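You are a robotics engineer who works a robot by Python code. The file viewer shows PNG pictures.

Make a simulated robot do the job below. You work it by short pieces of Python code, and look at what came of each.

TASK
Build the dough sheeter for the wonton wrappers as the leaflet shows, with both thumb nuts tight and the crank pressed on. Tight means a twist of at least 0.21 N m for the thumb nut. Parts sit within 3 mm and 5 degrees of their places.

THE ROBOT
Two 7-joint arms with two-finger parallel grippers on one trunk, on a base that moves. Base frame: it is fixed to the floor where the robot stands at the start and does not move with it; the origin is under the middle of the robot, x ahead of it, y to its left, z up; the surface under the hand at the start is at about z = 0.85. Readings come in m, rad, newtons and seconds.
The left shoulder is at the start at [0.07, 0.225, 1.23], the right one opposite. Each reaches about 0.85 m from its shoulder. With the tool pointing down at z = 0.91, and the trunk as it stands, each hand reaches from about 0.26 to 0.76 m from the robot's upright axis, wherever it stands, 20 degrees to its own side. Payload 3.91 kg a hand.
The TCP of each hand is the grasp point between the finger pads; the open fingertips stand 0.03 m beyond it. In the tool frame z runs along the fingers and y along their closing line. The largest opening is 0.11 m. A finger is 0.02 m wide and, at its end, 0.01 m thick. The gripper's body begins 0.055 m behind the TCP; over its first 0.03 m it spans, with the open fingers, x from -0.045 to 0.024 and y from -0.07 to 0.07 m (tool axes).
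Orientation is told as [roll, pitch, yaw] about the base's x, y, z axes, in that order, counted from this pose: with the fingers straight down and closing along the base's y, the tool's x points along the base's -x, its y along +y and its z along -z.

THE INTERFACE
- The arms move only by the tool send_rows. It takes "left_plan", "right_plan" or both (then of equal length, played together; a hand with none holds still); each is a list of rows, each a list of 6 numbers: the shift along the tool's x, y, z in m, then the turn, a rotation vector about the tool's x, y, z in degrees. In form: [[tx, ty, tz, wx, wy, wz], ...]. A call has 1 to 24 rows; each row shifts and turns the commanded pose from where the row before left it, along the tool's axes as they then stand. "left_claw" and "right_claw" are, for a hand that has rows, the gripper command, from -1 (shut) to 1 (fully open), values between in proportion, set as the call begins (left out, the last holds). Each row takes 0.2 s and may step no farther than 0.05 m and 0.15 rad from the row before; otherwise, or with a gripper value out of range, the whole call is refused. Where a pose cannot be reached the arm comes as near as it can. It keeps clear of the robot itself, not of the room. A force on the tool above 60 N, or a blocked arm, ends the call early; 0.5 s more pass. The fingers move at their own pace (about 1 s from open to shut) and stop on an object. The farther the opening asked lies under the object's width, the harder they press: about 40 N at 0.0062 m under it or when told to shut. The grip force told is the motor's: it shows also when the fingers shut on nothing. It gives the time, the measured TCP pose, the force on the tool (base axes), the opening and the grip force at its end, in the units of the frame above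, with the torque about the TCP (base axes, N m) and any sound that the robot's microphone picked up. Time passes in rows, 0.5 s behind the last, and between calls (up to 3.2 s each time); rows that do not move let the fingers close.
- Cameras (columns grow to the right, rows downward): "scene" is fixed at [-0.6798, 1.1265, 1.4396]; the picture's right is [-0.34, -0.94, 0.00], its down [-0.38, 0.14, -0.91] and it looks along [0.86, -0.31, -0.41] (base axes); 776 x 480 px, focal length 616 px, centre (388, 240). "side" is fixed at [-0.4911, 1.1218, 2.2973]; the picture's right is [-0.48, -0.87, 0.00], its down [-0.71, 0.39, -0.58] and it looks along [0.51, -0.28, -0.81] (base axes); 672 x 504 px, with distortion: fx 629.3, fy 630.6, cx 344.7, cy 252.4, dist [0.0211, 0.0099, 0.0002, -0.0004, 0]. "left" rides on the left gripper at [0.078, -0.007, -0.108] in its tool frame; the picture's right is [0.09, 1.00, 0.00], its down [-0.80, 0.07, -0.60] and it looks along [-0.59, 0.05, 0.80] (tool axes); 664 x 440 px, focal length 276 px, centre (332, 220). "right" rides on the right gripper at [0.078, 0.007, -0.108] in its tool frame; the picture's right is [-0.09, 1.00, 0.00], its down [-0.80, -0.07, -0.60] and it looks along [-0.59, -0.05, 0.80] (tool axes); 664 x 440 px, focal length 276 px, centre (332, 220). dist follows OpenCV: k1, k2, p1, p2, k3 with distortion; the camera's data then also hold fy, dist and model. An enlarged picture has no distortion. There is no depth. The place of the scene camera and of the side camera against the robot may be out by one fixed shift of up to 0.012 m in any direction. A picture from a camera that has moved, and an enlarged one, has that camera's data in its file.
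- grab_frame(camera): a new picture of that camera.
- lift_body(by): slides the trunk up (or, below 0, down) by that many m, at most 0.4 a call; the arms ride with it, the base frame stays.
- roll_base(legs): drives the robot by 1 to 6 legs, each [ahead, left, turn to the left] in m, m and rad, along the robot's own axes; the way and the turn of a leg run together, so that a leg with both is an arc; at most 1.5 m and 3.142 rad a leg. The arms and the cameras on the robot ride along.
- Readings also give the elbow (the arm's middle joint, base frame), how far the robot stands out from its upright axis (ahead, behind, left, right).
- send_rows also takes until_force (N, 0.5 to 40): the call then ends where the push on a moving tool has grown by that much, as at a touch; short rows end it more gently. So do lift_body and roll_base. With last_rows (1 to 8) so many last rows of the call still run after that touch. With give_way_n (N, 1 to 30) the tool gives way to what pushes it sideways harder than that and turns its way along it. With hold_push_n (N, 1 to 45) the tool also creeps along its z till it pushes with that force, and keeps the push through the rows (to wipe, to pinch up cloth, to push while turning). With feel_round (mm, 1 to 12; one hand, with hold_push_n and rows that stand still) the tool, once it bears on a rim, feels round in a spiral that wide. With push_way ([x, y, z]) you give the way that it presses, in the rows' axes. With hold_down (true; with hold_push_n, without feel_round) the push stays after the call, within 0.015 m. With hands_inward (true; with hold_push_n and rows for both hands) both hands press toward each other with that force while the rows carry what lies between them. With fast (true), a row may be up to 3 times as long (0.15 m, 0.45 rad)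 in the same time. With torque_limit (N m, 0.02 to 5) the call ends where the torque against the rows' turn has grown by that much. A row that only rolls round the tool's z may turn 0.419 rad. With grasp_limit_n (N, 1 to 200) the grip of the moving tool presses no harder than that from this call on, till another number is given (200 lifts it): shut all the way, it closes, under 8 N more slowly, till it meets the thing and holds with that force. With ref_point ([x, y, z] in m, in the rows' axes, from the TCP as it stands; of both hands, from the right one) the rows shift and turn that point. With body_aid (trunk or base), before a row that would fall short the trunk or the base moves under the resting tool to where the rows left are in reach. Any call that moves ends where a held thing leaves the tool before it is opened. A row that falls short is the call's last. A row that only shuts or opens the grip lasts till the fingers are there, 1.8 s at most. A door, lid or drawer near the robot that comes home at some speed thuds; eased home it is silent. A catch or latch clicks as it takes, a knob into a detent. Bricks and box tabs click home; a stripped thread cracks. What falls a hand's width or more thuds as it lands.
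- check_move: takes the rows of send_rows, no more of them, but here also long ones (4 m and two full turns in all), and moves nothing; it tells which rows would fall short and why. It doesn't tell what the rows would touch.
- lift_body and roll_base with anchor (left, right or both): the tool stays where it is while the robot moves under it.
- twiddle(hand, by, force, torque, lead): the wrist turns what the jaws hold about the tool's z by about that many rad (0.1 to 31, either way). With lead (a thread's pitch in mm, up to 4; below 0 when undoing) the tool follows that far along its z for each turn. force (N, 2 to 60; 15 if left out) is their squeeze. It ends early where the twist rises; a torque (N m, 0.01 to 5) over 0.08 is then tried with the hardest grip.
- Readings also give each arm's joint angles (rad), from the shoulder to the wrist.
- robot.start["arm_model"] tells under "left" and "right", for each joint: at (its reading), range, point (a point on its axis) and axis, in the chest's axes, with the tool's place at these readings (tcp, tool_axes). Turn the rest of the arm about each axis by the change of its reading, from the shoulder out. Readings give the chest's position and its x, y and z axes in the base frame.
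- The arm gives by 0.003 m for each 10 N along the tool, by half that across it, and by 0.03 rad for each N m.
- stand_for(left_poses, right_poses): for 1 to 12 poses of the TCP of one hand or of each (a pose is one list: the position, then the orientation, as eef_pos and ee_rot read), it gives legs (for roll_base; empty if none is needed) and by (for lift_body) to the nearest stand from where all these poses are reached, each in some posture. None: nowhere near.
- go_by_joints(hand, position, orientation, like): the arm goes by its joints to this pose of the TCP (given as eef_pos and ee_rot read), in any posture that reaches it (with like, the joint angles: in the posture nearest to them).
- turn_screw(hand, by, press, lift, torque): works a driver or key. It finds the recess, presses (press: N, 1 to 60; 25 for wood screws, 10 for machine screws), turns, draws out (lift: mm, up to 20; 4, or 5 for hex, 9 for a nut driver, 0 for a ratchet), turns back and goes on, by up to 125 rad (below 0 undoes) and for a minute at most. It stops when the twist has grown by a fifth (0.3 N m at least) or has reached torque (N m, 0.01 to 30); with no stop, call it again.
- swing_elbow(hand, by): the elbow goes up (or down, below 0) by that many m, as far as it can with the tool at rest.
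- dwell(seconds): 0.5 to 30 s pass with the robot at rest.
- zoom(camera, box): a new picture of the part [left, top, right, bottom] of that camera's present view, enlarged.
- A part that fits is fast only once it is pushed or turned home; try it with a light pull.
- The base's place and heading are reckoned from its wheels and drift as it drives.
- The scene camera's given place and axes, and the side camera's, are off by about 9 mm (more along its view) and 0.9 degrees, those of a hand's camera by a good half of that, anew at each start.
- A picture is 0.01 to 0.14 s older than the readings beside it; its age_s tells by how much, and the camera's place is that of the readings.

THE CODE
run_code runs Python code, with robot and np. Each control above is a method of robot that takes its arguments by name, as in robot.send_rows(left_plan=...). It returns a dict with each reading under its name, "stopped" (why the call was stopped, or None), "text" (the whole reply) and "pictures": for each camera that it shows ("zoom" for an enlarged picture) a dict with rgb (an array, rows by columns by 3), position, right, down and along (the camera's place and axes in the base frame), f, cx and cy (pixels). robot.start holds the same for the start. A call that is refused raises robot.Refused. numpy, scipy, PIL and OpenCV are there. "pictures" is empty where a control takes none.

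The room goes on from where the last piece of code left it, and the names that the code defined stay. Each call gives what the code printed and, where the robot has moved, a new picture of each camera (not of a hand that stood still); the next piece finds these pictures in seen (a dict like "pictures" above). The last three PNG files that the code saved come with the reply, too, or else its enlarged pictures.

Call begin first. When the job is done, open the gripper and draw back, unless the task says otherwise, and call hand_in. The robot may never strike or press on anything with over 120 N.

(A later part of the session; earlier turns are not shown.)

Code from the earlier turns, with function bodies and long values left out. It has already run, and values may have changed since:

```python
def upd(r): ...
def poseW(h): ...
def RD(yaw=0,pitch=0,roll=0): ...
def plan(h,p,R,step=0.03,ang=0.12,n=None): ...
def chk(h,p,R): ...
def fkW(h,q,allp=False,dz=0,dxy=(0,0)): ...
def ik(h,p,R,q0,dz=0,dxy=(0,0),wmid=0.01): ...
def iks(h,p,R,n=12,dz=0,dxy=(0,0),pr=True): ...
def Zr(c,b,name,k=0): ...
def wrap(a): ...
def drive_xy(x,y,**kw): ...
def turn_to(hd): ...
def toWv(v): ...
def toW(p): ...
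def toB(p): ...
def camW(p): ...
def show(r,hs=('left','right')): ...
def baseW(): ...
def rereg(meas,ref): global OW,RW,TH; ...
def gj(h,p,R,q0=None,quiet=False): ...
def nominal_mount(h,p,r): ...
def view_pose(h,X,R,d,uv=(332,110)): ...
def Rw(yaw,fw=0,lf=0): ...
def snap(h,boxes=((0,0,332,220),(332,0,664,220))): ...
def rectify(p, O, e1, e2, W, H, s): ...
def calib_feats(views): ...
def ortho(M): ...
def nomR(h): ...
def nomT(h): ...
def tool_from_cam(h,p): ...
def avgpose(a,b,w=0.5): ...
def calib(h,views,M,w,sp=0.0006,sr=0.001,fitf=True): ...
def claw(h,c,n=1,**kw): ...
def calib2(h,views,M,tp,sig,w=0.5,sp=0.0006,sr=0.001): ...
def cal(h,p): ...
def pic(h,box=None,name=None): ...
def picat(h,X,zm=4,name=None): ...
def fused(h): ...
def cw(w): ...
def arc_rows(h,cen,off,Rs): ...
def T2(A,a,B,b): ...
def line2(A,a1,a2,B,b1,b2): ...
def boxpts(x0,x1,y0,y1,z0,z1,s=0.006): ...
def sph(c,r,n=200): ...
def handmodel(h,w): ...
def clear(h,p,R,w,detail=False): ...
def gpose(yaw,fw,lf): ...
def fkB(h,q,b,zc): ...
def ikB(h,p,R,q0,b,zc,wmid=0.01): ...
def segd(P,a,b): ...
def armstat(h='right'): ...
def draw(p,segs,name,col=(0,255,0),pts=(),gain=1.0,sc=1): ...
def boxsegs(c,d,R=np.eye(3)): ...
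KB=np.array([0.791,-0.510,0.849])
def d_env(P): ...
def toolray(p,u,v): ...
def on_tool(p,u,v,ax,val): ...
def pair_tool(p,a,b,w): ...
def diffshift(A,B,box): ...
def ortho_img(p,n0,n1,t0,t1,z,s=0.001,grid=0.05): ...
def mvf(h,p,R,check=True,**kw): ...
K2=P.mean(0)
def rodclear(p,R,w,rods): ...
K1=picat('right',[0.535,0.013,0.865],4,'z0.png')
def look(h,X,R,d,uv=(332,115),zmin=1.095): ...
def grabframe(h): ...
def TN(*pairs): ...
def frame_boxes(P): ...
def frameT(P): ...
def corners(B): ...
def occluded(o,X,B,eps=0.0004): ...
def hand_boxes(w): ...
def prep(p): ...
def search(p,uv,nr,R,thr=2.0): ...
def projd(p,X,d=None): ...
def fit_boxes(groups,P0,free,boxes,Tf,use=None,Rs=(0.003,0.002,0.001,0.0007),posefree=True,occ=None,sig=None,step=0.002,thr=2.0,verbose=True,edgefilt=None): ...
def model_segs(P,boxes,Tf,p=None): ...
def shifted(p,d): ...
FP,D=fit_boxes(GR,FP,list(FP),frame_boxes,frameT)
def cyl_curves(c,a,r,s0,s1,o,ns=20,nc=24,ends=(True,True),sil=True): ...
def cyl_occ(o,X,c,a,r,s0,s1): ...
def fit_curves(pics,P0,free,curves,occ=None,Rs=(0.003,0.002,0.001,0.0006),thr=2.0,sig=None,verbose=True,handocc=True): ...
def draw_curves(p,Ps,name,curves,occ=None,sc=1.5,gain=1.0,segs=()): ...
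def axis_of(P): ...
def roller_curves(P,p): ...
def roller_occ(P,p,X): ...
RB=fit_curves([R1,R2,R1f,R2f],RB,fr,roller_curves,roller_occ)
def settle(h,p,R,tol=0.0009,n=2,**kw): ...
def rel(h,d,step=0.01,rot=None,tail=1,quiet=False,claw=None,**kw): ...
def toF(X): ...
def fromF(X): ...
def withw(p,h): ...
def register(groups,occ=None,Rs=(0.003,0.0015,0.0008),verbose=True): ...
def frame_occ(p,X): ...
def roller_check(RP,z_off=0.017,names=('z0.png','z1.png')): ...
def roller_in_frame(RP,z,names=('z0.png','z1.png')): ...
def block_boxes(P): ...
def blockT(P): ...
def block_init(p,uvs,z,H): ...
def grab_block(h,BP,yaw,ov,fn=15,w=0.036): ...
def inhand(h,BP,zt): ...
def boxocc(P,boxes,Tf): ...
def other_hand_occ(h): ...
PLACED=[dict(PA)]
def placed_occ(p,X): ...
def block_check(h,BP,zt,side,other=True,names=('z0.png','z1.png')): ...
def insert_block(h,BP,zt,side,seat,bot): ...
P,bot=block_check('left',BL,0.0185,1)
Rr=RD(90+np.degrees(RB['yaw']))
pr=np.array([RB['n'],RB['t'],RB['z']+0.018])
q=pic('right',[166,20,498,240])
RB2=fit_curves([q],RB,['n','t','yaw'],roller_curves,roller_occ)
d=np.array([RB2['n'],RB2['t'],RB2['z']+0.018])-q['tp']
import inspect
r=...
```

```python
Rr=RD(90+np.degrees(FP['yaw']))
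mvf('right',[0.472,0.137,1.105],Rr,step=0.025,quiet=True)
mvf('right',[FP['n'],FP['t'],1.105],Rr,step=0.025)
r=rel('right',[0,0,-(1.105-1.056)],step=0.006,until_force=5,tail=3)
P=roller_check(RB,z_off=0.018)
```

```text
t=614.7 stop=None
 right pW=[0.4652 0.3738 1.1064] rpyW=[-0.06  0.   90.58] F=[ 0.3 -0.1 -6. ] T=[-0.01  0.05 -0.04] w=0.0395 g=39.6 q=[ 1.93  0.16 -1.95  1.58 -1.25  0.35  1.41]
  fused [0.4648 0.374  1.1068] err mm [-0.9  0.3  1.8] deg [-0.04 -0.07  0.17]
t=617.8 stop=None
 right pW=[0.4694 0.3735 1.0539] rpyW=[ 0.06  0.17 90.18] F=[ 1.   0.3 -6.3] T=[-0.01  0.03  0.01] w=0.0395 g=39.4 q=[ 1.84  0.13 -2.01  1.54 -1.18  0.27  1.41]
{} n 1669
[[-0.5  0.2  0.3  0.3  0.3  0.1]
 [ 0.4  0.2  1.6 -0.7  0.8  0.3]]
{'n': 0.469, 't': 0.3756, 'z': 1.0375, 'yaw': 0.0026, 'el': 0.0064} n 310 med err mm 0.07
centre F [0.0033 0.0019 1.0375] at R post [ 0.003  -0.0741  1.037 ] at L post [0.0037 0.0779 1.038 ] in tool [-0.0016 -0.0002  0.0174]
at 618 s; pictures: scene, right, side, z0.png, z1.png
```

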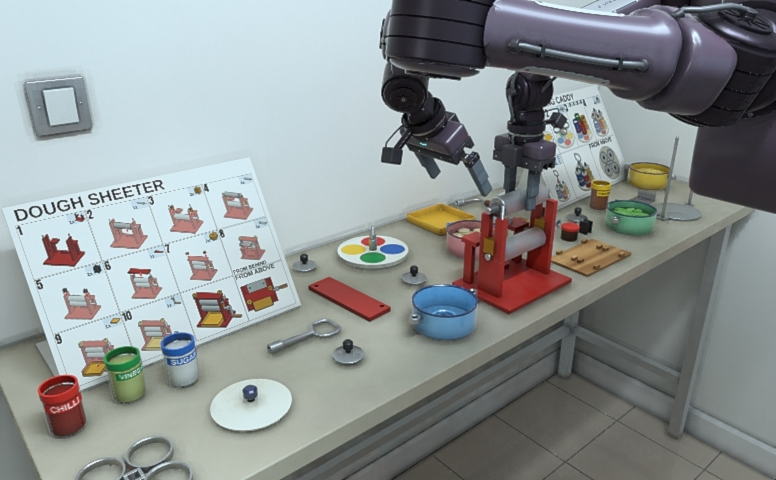

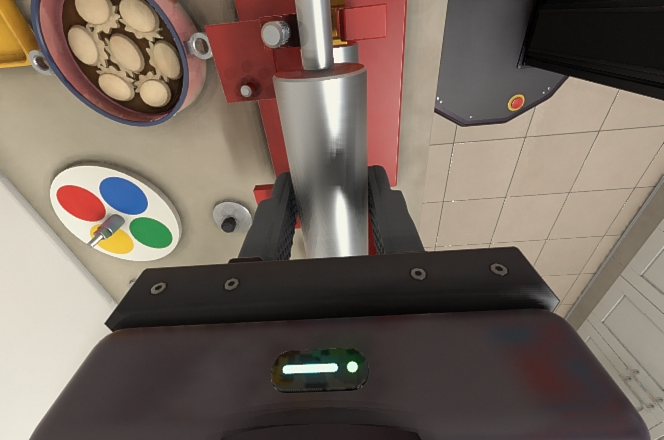

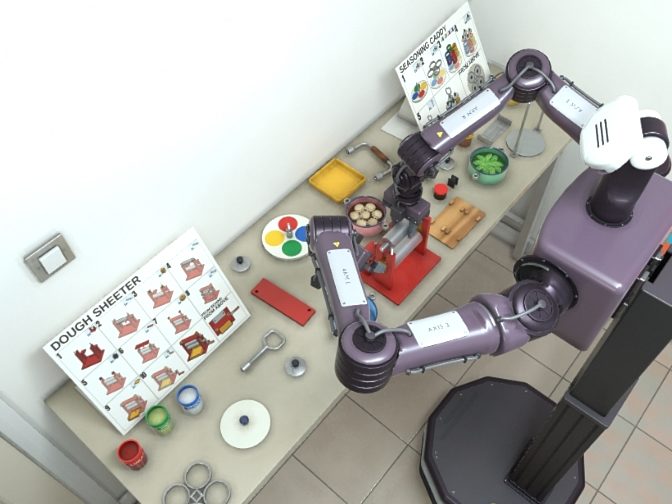

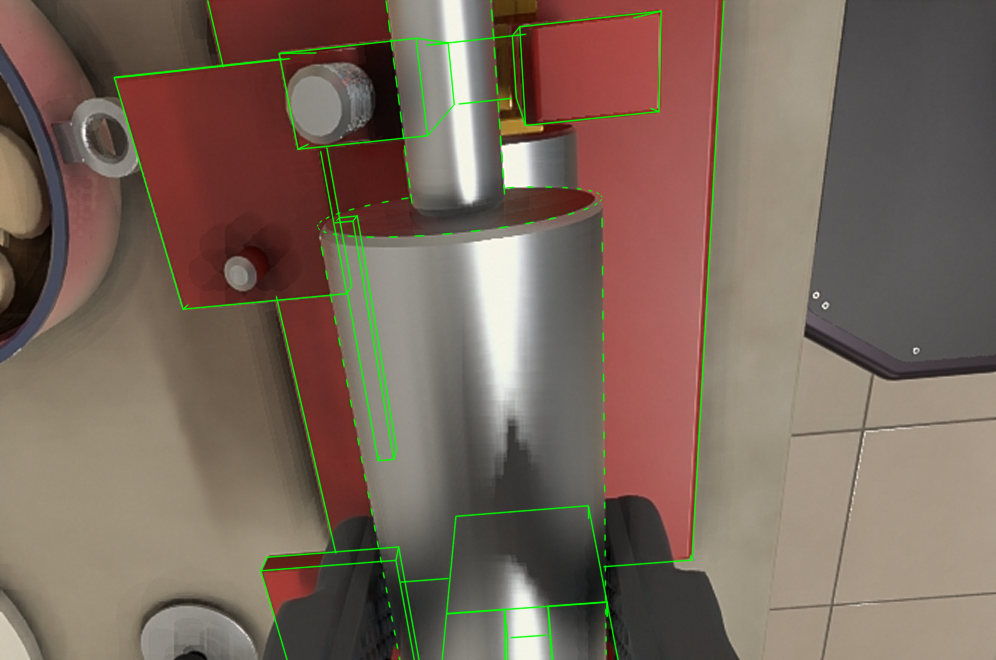

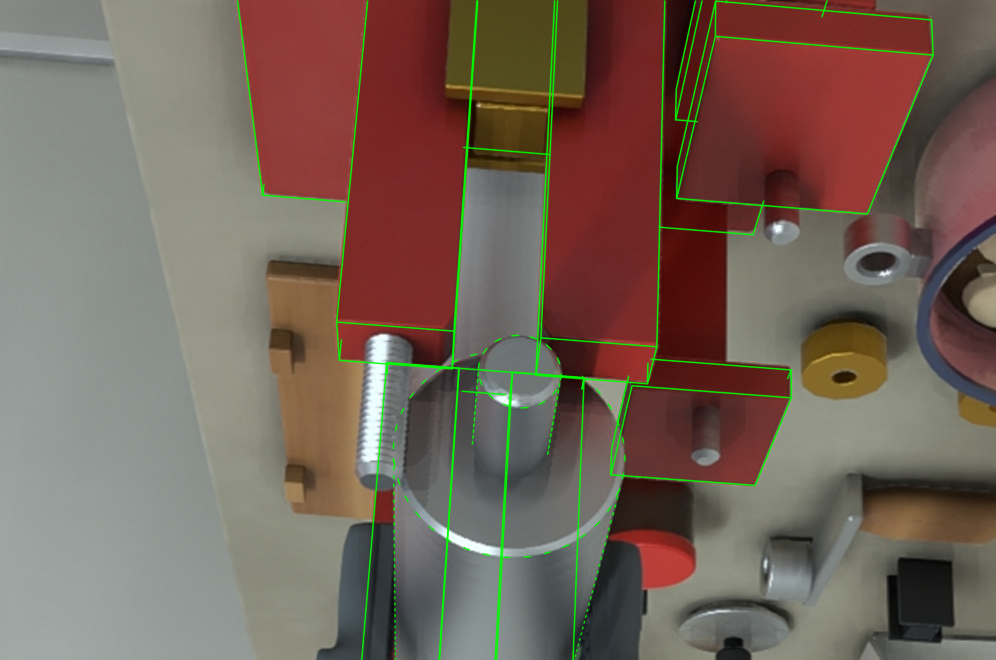

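```python
r=rel('right',[-0.0033,-0.0019,0],rot=[0,0,0.22],tail=3)
P=roller_check(RB,z_off=0.0174,names=())
```

```text
t=618.7 stop=None
 right pW=[0.4644 0.3698 1.0538] rpyW=[ 0.06  0.17 90.75] F=[-1.1  0.3 -5.7] T=[-0.05 -0.01  0.  ] w=0.0395 g=39.5 q=[ 1.84  0.14 -2.01  1.57 -1.18  0.26  1.41]
{} n 1975
[[-0.5  0.1 -1.2  0.7  1.   0. ]
 [ 0.4  0.6  1.9 -0.9  0.4 -0.2]]
{'n': 0.4645, 't': 0.3724, 'z': 1.0366, 'yaw': 0.0095, 'el': 0.0118} n 301 med err mm 0.07
centre F [-0.0013 -0.0013  1.0366] at R post [-0.0011 -0.0773  1.0357] at L post [-0.0014  0.0747  1.0375] in tool [-0.0015 -0.0003  0.0167]
at 619 s; pictures: scene, right, side, 1010_zoom.png, 1012_zoom.png, 1013_zoom.png
```

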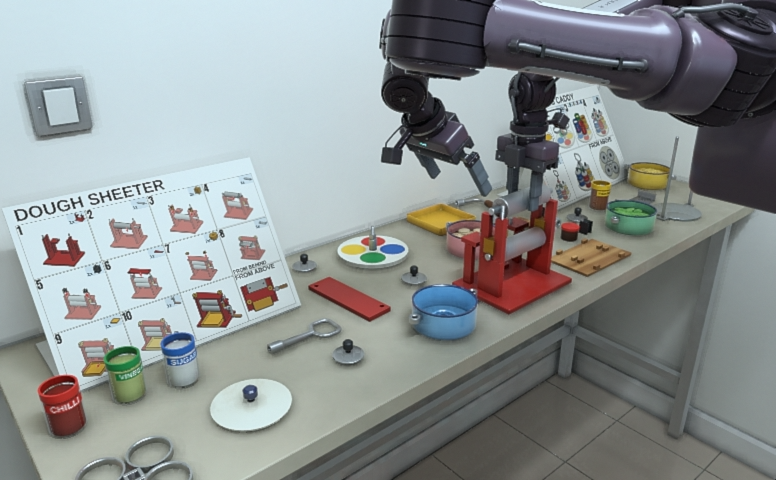

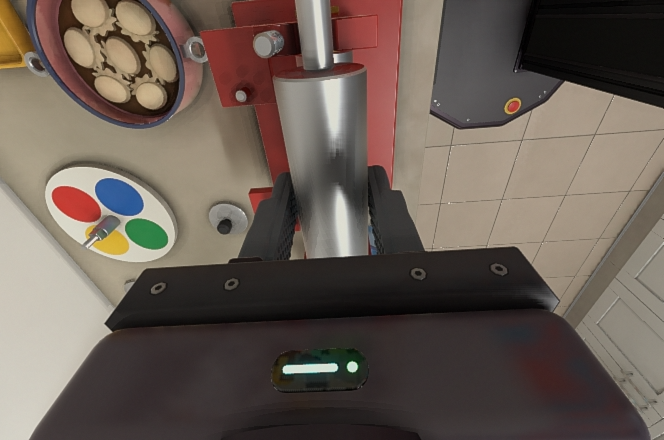

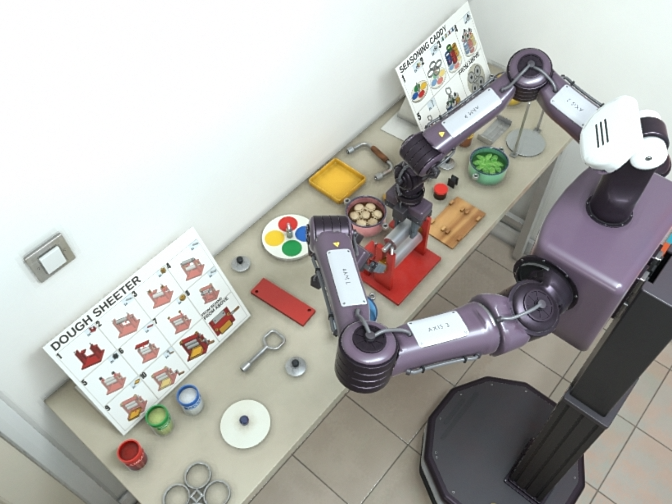

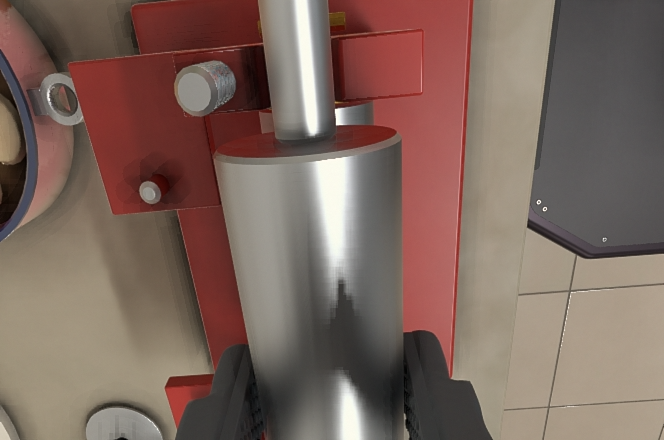

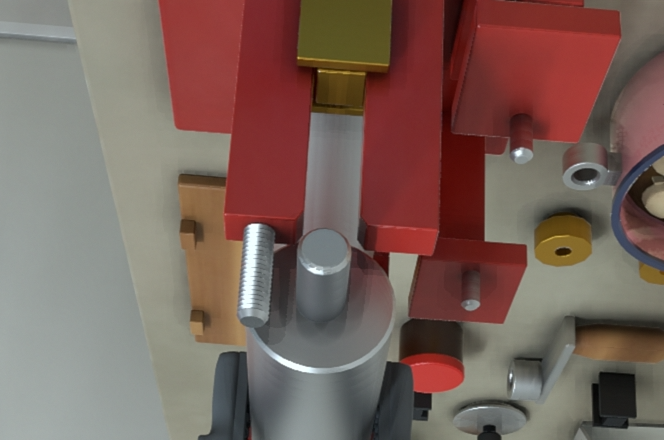

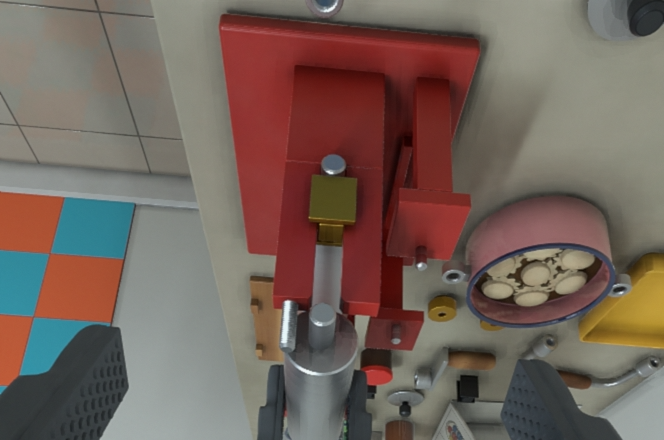

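```python
r=rel('right',[0.0008,0.001,-0.003],step=0.002,tail=2,quiet=True)
P=roller_check(RB,z_off=0.017,names=())
c=toF([P['n'],P['t'],P['z']])
if abs(c[0])<0.0012:
    r=rel('right',[-c[0]*0.5,-c[1]*0.7,-0.018],step=0.002,until_force=4,tail=2)
    P=roller_check(RB,z_off=0.017)
```

```text
{} n 1857
[[-0.2  0.3 -1.1  0.3  1.1  0.3]
 [ 0.5  0.3  2.1 -0.7  0.7  0.2]]
{'n': 0.4655, 't': 0.3745, 'z': 1.034, 'yaw': 0.0099, 'el': 0.0133} n 297 med err mm 0.07
centre F [-0.0002  0.0008  1.034 ] at R post [-0.     -0.0752  1.0329] at L post [-0.0004  0.0768  1.035 ] in tool [-0.0015 -0.0003  0.0163]
t=622.2 stop=None
 right pW=[0.4646 0.3737 1.0336] rpyW=[ 0.11  0.23 90.47] F=[ 1.9  0.1 -5.6] T=[ 0.05 -0.02 -0.1 ] w=0.0395 g=39.9 q=[ 1.8   0.13 -2.03  1.54 -1.15  0.23  1.41]
{} n 1818
[[ 0.   0.6 -0.7  0.4  0.1  0.1]
 [ 0.5  0.6  2.  -0.5  0.6 -0. ]]
{'n': 0.4652, 't': 0.3754, 'z': 1.0166, 'yaw': 0.008, 'el': 0.0044} n 284 med err mm 0.1
centre F [-0.0005  0.0017  1.0166] at R post [-0.0004 -0.0743  1.0163] at L post [-0.0006  0.0777  1.0169] in tool [-0.0016 -0.0001  0.0175]
at 622 s; pictures: scene, right, side, z0.png, z1.png
```

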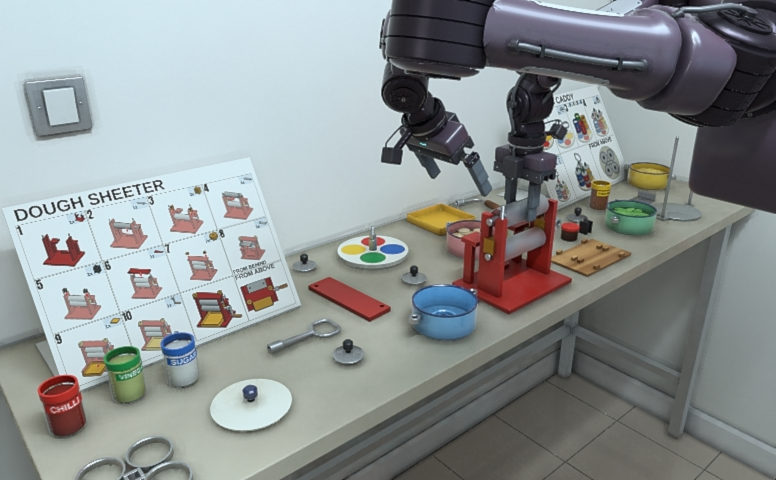

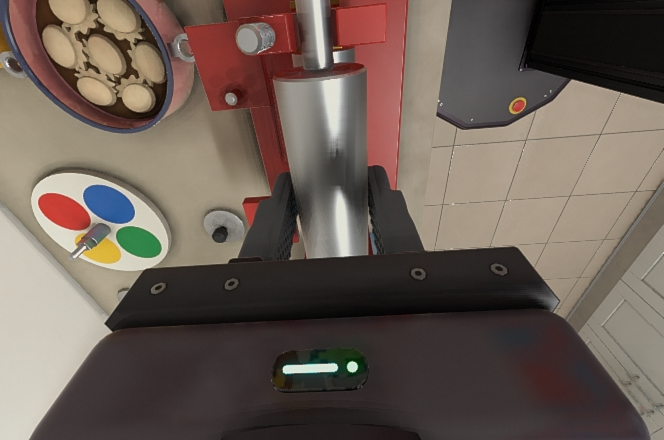

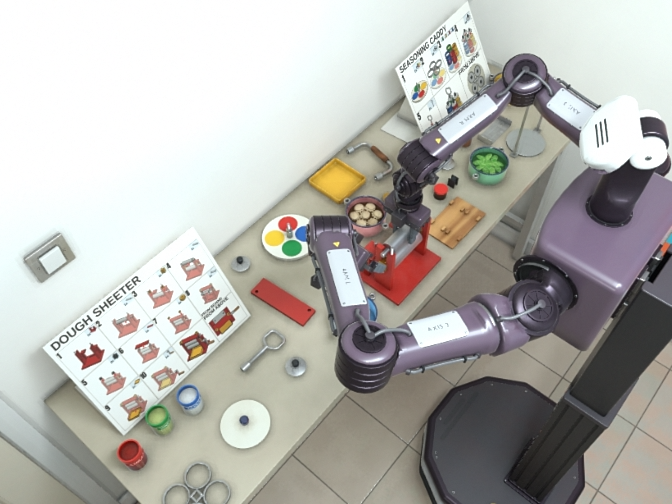

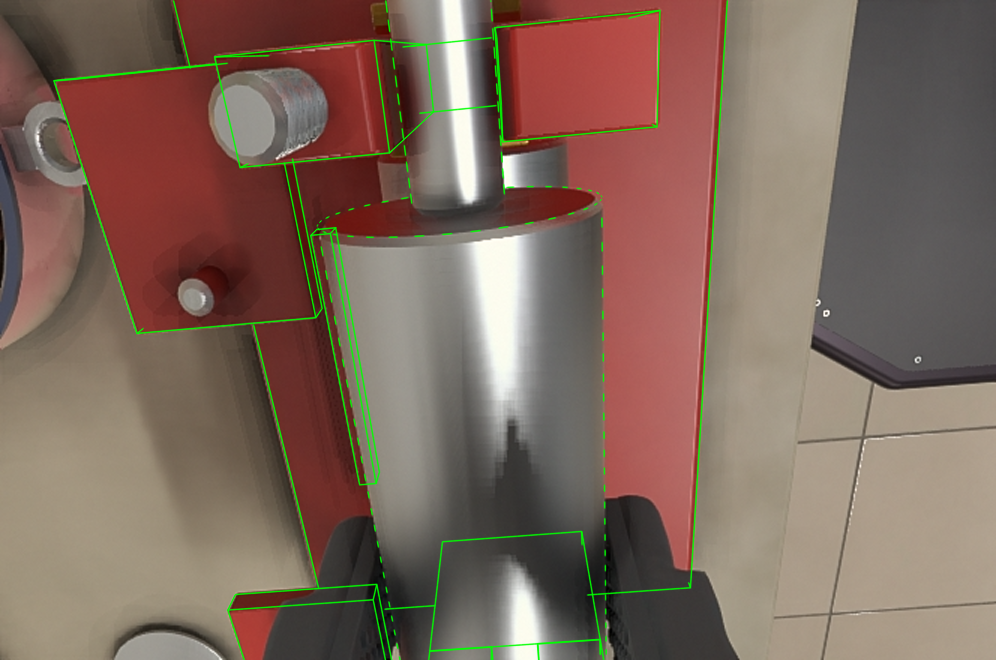

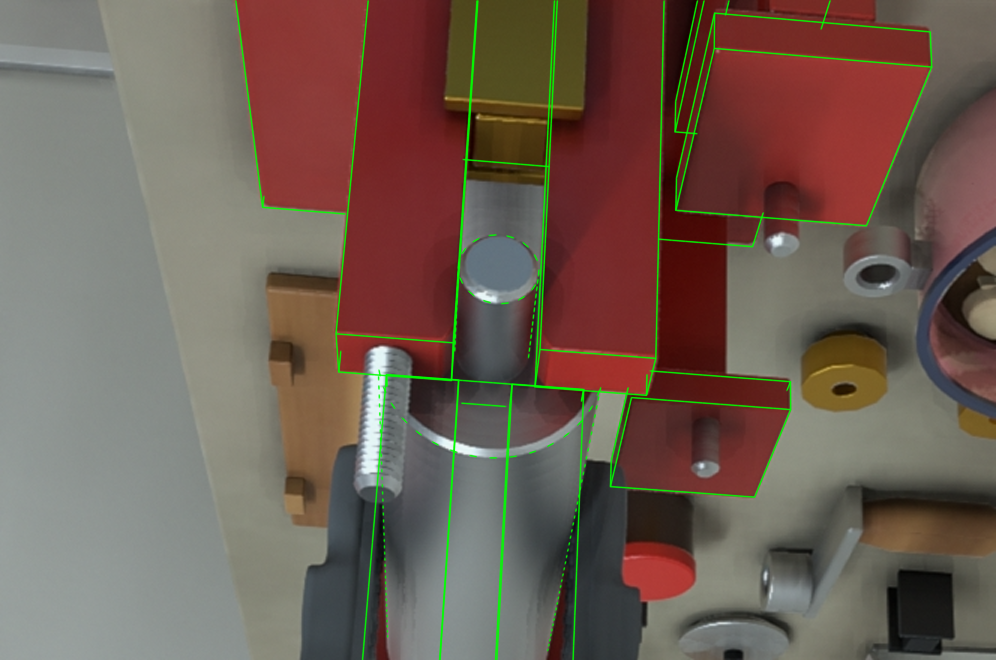

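```python
r=rel('right',[0.0003,-0.0015,-0.004],step=0.002,until_force=4,tail=0,quiet=True)
r=rel('right',[0,0,-0.008],step=0.002,until_force=4,tail=2)
P=roller_check(RB,z_off=0.017)
```

```text
t=624.6 stop=None
 right pW=[0.4655 0.3718 1.0219] rpyW=[ 0.06  0.23 90.47] F=[ 1.4 -0.8 -5.7] T=[ 0.01 -0.04 -0.08] w=0.0395 g=39.6 q=[ 1.78  0.13 -2.04  1.53 -1.14  0.22  1.4 ]
{} n 1991
[[-0.7 -0.2 -0.3 -0.3  0.8  0.7]
 [ 0.3  0.4  2.1 -1.2  1.  -0. ]]
{'n': 0.4653, 't': 0.3736, 'z': 1.0045, 'yaw': 0.0069, 'el': -0.0159} n 249 med err mm 0.11
centre F [-0.0005 -0.0001  1.0045] at R post [-0.0005 -0.0761  1.0057] at L post [-0.0004  0.0759  1.0033] in tool [-0.002  -0.0002  0.0177]
at 625 s; pictures: scene, right, side, z0.png, z1.png
```

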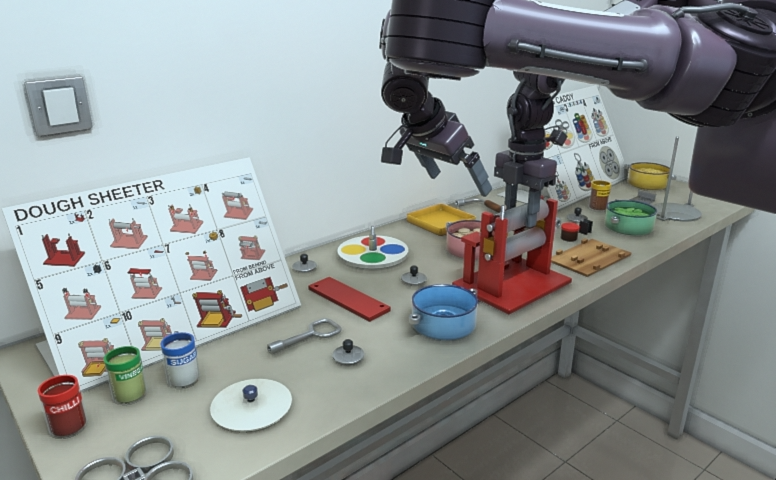

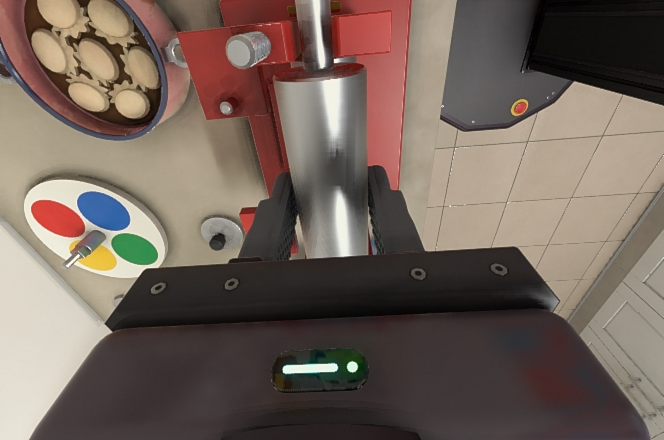

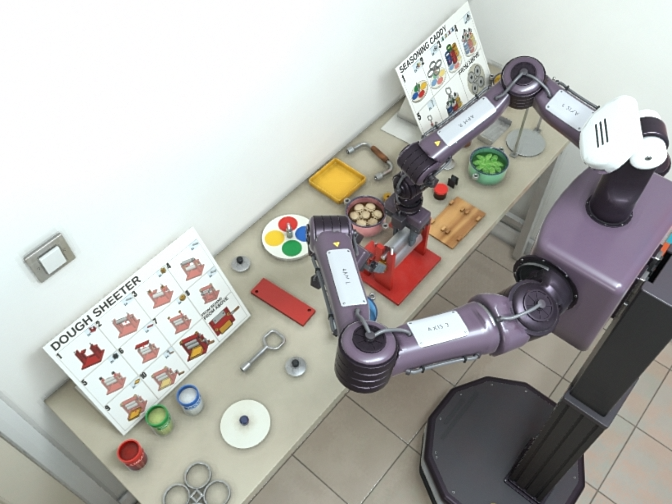

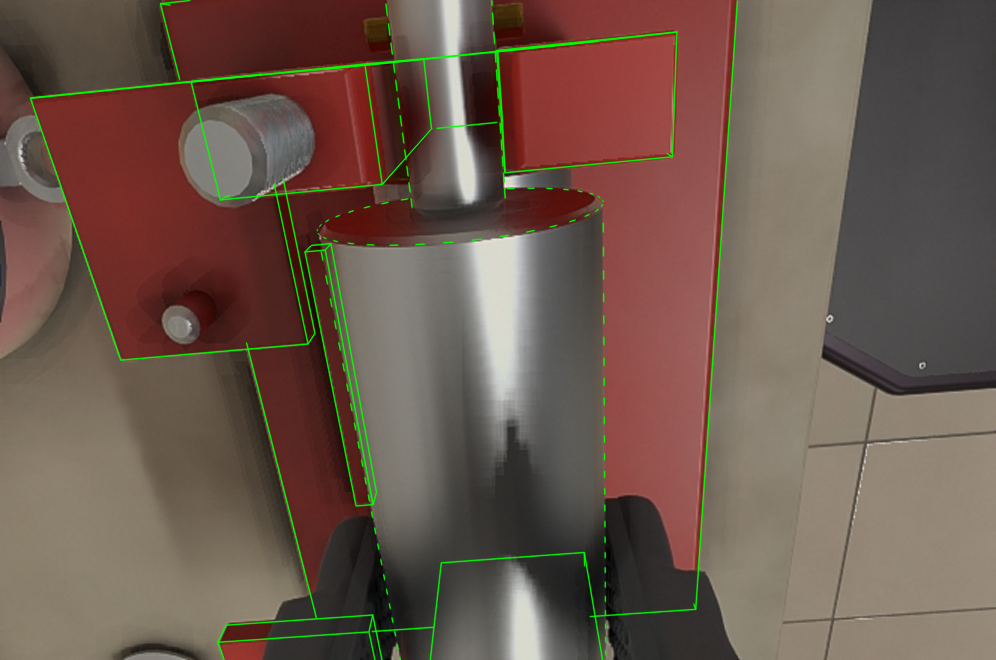

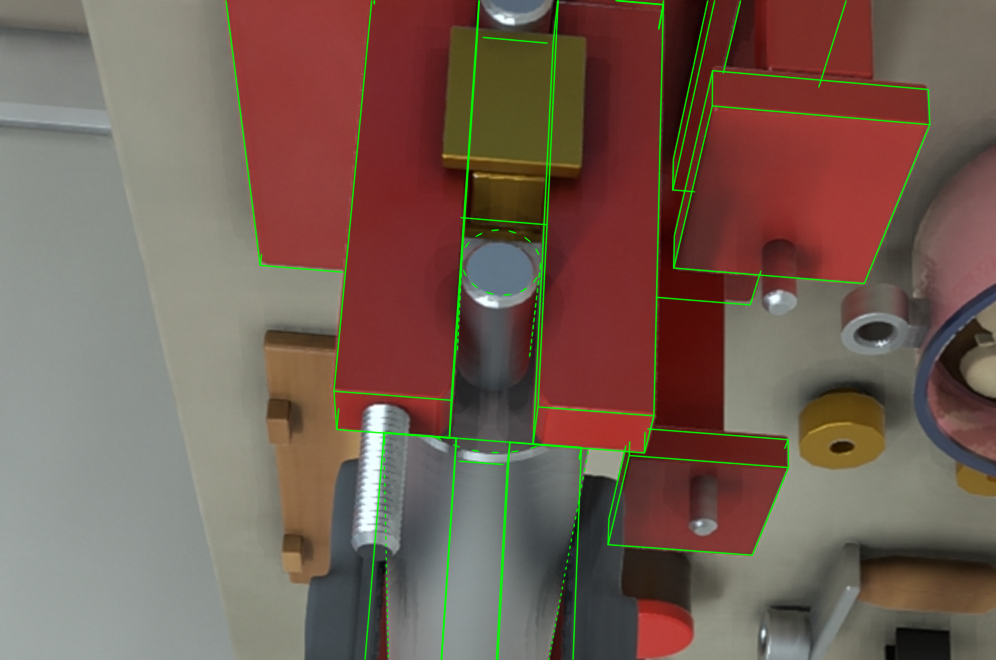

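```python
r=rel('right',[0.0003,0,-0.021],step=0.0015,until_force=5,tail=2)
P=roller_check(RB,z_off=0.017)
```

```text
t=628.2 stop=stopped in row 15 (right hand): the force on the tool changed by as much as was asked; the commanded pose now lies on the row's line, as far along as the tool got
 right pW=[0.4668 0.3719 1.0036] rpyW=[-0.06  0.   90.47] F=[-1.4 -0.1 -4.1] T=[-0.06  0.01 -0.06] w=0.0395 g=40.4 q=[ 1.74  0.12 -2.06  1.51 -1.11  0.2   1.39]
 >stopped in row 15 (right hand): the force on the tool changed by as much as was asked; the commanded pose now lies on the row's line, as far along as the tool got
{} n 2186
[[-0.5 -0.1 -0.   0.6  0.7 -0.2]
 [ 0.4  0.4  1.8 -1.4  0.9 -0.3]]
{'n': 0.466, 't': 0.3738, 'z': 0.9871, 'yaw': 0.0063, 'el': 0.0064} n 257 med err mm 0.12
centre F [0.0003 0.0001 0.9871] at R post [ 0.0002 -0.0759  0.9867] at L post [0.0003 0.0761 0.9876] in tool [-0.0024 -0.0001  0.0164]
at 628 s; pictures: scene, right, side, z0.png, z1.png
```

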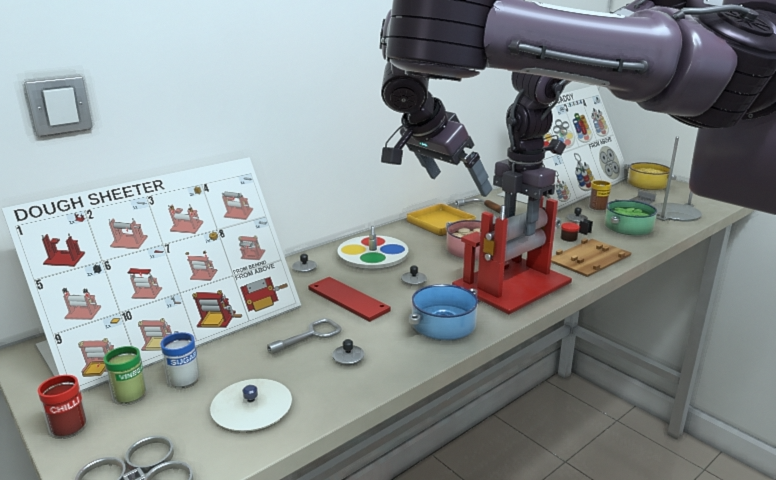

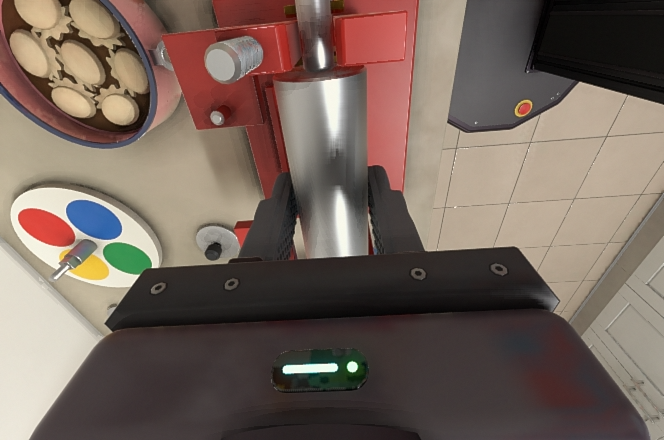

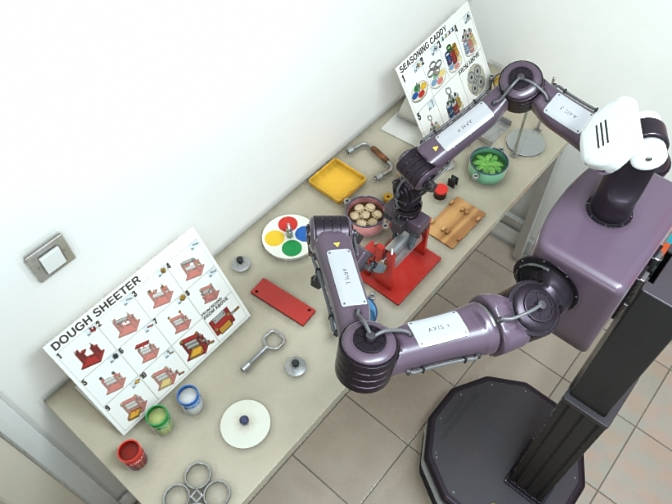

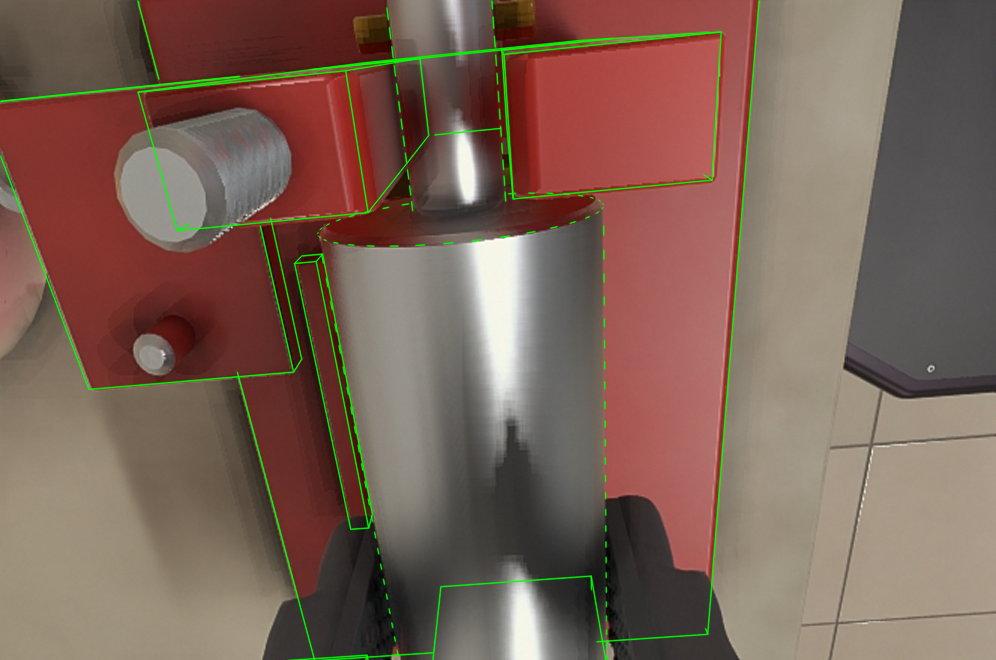

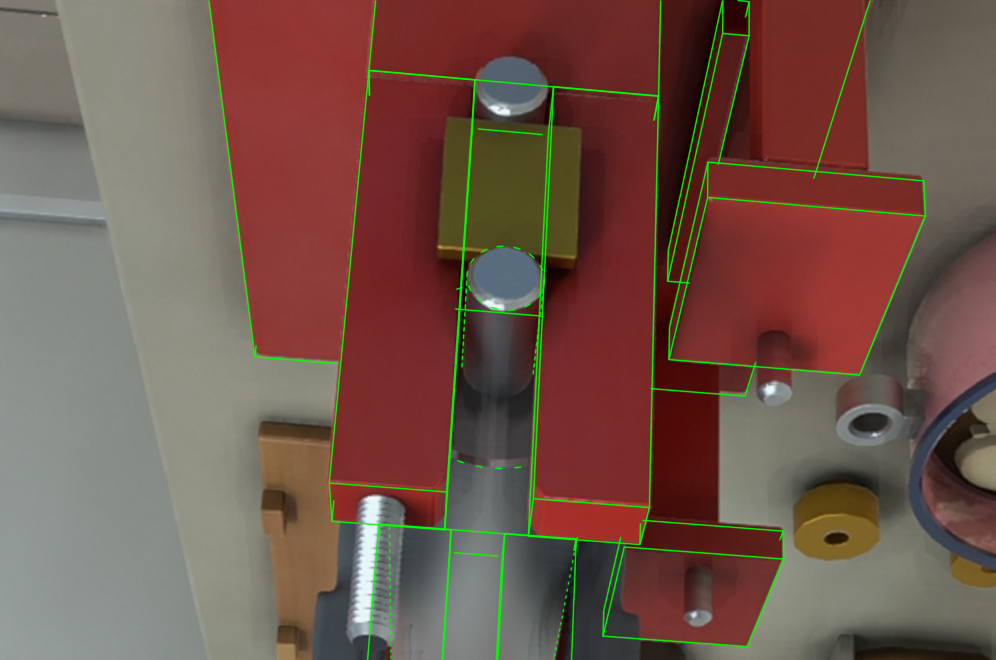

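```python
r=rel('right',[0,0,-0.001],step=0.001,tail=2)
r=claw('right',cw(0.05),5);show(r,('right',))
r=rel('right',[0,0,0.11],step=0.015,tail=1)
print(PLACED)
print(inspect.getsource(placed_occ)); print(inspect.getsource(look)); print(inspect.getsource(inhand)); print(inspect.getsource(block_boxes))
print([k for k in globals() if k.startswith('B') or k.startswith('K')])
```

```text
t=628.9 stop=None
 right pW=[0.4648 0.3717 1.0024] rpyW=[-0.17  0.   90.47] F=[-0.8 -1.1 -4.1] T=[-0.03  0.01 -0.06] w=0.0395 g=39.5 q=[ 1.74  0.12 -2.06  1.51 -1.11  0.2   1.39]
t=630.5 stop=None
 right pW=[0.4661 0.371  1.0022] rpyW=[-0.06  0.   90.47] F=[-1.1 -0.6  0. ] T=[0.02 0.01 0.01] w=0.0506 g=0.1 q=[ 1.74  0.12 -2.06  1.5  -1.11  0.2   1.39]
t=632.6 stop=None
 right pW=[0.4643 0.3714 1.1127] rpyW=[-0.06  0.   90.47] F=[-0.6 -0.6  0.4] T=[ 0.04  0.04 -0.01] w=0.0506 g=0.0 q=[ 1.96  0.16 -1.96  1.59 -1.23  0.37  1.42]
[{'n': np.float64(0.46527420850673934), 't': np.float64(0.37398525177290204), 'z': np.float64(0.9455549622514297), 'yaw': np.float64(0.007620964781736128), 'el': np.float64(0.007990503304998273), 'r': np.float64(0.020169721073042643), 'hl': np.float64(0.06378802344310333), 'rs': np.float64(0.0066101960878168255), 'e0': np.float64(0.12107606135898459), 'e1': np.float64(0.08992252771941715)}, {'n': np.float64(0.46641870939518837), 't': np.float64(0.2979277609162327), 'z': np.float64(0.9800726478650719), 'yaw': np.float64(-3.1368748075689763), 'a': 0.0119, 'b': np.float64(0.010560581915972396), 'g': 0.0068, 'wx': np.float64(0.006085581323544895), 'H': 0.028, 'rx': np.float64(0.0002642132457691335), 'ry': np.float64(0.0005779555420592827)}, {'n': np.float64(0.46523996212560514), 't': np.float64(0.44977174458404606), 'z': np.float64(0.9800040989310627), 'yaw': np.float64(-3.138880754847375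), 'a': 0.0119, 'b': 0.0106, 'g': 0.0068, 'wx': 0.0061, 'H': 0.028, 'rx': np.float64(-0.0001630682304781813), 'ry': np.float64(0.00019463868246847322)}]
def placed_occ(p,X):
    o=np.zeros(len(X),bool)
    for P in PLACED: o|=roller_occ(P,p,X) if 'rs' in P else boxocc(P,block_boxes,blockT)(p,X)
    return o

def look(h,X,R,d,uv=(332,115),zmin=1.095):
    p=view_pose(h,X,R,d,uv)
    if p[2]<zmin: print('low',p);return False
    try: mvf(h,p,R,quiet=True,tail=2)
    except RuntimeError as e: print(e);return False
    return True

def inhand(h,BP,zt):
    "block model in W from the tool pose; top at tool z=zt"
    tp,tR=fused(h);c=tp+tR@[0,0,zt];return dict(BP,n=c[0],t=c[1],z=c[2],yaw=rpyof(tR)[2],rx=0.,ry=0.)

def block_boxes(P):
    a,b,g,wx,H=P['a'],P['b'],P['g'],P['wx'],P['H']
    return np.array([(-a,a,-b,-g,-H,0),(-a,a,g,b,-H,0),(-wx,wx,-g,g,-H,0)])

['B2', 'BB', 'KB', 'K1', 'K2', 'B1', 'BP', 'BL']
at 633 s; pictures: scene, right, side
```

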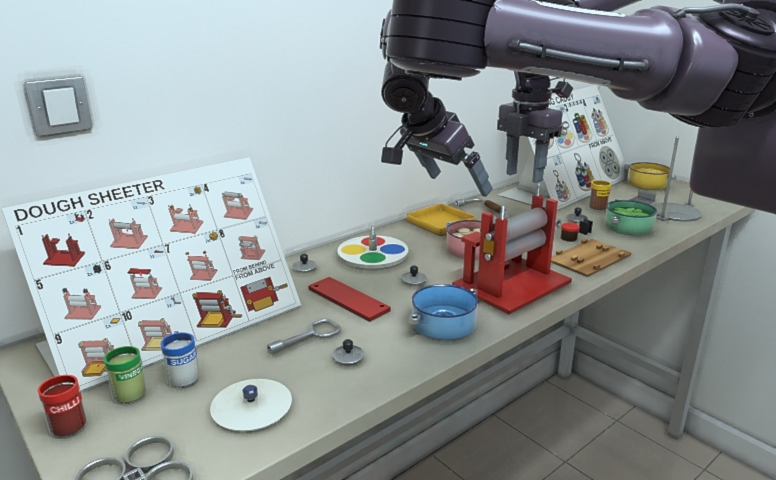

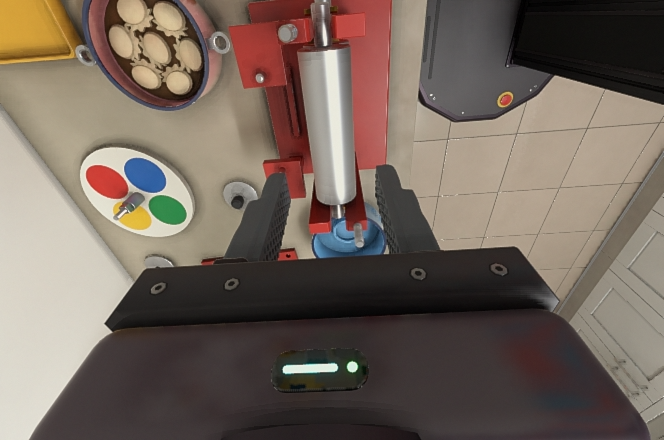

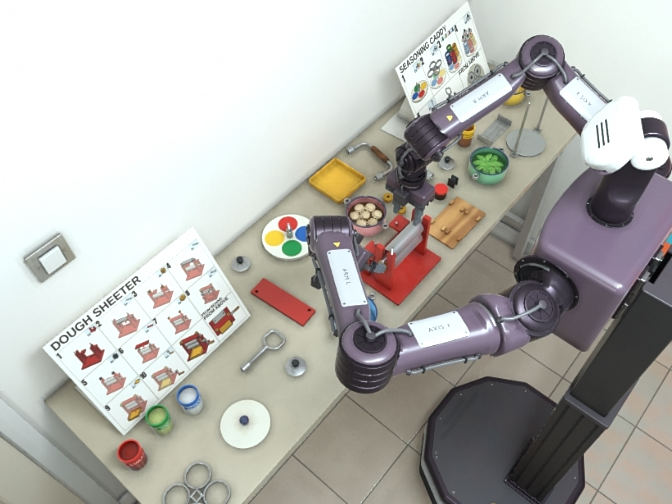

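```python
PLACED.append(dict(P,z=0.9868,el=0.0))
print(KB,K1,K2)
import os
print([f for f in os.listdir('.') if f.endswith('.png')][:80])
mvf('right',[0.50,0.10,1.11],RD(135),quiet=True)
mvf('right',[0.535,0.013,1.0],RD(180),claw=cw(0.036),tail=2)
q1=withw(picat('right',[0.535,0.013,0.87],5,'a.png'),'right')
```

```text
[ 0.791 -0.51   0.849] {'position': array([0.423 , 0.0169, 1.0547]), 'right': array([0.0822, 0.9958, 0.0412]), 'down': array([ 0.6664, -0.0857,  0.7407]), 'along': array([ 0.741 , -0.0335, -0.6706]), 'f': 1106.2, 'cx': 347.6, 'cy': 564.4, 'age_s': 0.04, 'rgb': array([[[ 91,  92,  90],
        [ 92,  93,  90],
        [ 93,  94,  89],
        ...,
        [123, 111,  94],
        [123, 110,  93],
        [121, 108,  90]],

       [[ 90,  91,  88],
        [ 94,  94,  90],
        [ 93,  91,  84],
        ...,
        [126, 113,  96],
        [125, 112,  95],
        [124, 110,  93]],

       [[ 91,  92,  89],
        [ 96,  94,  90],
        [100,  96,  88],
        ...,
        [125, 111,  95],
        [123, 109,  94],
        [122, 107,  92]],

       ...,

       [[ 63,  58,  45],
        [ 63,  58,  45],
        [ 63,  59,  45],
        ...,
        [ 91,  84,  71],
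        [ 90,  84,  71],
        [ 92,  85,  72]],

       [[ 65,  60,  47],
        [ 63,  59,  46],
        [ 64,  60,  47],
        ...,
        [ 94,  86,  74],
        [ 93,  86,  73],
        [ 95,  87,  74]],

       [[ 64,  59,  47],
        [ 63,  59,  47],
        [ 65,  60,  47],
        ...,
        [ 93,  86,  74],
        [ 91,  85,  72],
        [ 89,  81,  68]]], shape=(440, 664, 3), dtype=uint8), 'tp': array([0.5243, 0.0122, 0.9581]), 'tR': array([[-0.9799, -0.0007,  0.1997],
       [ 0.0046,  0.9997,  0.026 ],
       [-0.1996,  0.0264, -0.9795]])} [ 0.4251 -0.4     0.8795]
['ft_right.png', 'leaf.png', 'ft_left.png', 'a.png', 'z0.png', 'z1.png', 'z2.png']
t=638.8 stop=None
 right pW=[0.5323 0.0095 0.9988] rpyW=[  0.11   0.23 179.97] F=[-0.1  0.4 -0.2] T=[-0.01  0.    0.  ] w=0.0366 g=0.0 q=[ 1.75  0.84 -2.16  1.35 -1.14  0.21 -1.04]
  fused [0.5326 0.0093 0.9993] err mm [-2.4 -3.7 -0.7] deg [-0.08 -0.16  0.04]
at 639 s; pictures: scene, right, side, a.png
```

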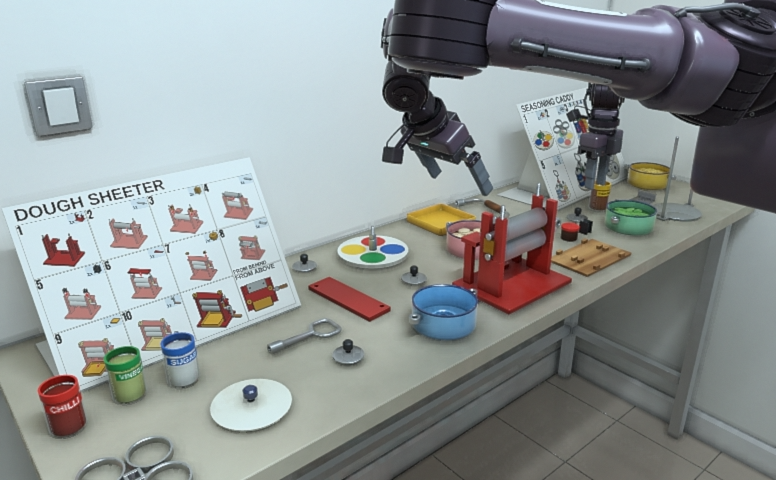

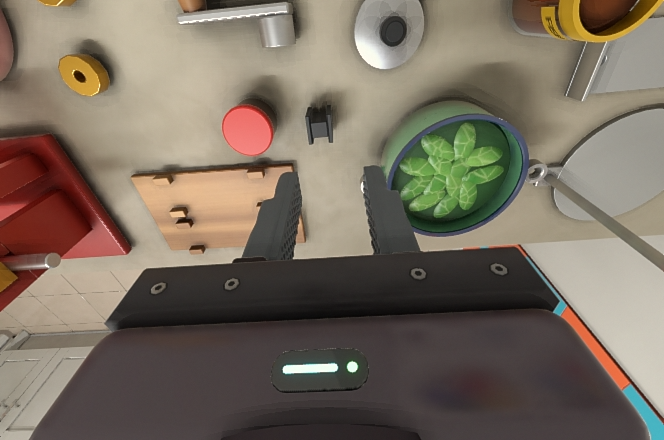

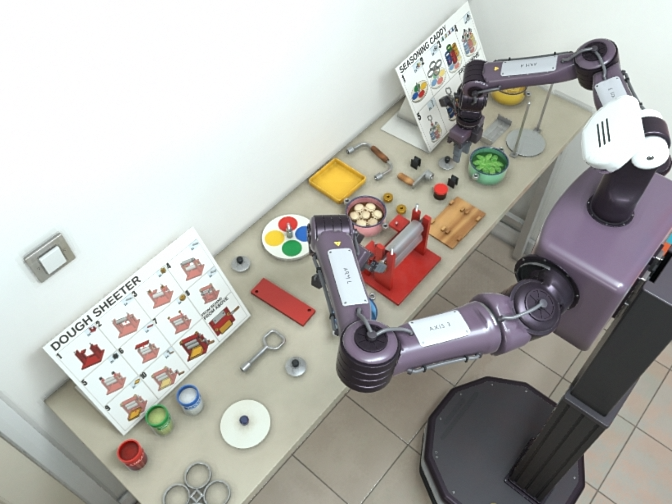

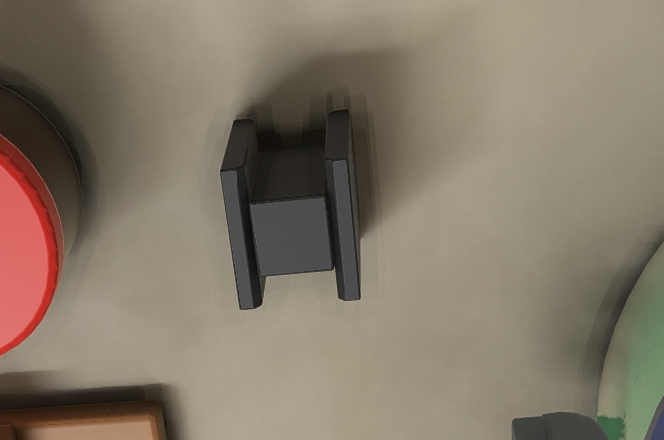

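View /leaf.png

```text
The path /leaf.png does not exist. Please provide a valid path.
```

```python
print(os.getcwd())
B3=block_init(q1,[(221,168),(351,158),(240,310),(361,298)],0.880,0.031)
print(B3)
mvf('right',[0.56,0.013,0.96],RD(180),quiet=True,tail=2)
q2=withw(picat('right',[0.535,0.013,0.868],5),'right')
mvf('right',[0.49,0.013,0.97],RD(180),quiet=True,tail=2)
q3=withw(picat('right',[0.535,0.013,0.868],5),'right')
B3,_=fit_boxes([[q1],[q2],[q3]],B3,['n','t','z','yaw','a','b','g','wx','H'],block_boxes,blockT,Rs=(0.003,0.002,0.001,0.0005),step=0.001,posefree=False)
print(B3)
for q,nm in zip((q1,q2,q3),('z0.png','z1.png','z2.png')): draw(q,model_segs(B3,block_boxes,blockT,q),nm,sc=1.2)
```

```text
/workdir/runs/start0
{'n': np.float64(0.5359616915486367), 't': np.float64(0.01921351075941004), 'z': 0.88, 'yaw': np.float64(3.134253196135968), 'a': 0.012, 'b': 0.0105, 'g': 0.0065, 'wx': 0.0065, 'H': 0.031, 'rx': 0.0, 'ry': 0.0}
{'n': 0.5361, 't': 0.0197, 'z': 0.8807, 'yaw': 3.1455, 'a': 0.0117, 'b': 0.0106, 'g': 0.0065, 'wx': 0.0062, 'H': 0.032} n 685
{'n': np.float64(0.5361048230296236), 't': np.float64(0.01967040775383871), 'z': np.float64(0.8807318070292469), 'yaw': np.float64(3.145450694034402), 'a': np.float64(0.011741426524144023), 'b': np.float64(0.010581128876241694), 'g': np.float64(0.006507472125468065), 'wx': np.float64(0.006184935857834215), 'H': np.float64(0.032007847021878304), 'rx': 0.0, 'ry': 0.0}
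at 641 s; pictures: scene, right, side, z0.png, z1.png, z2.png
```

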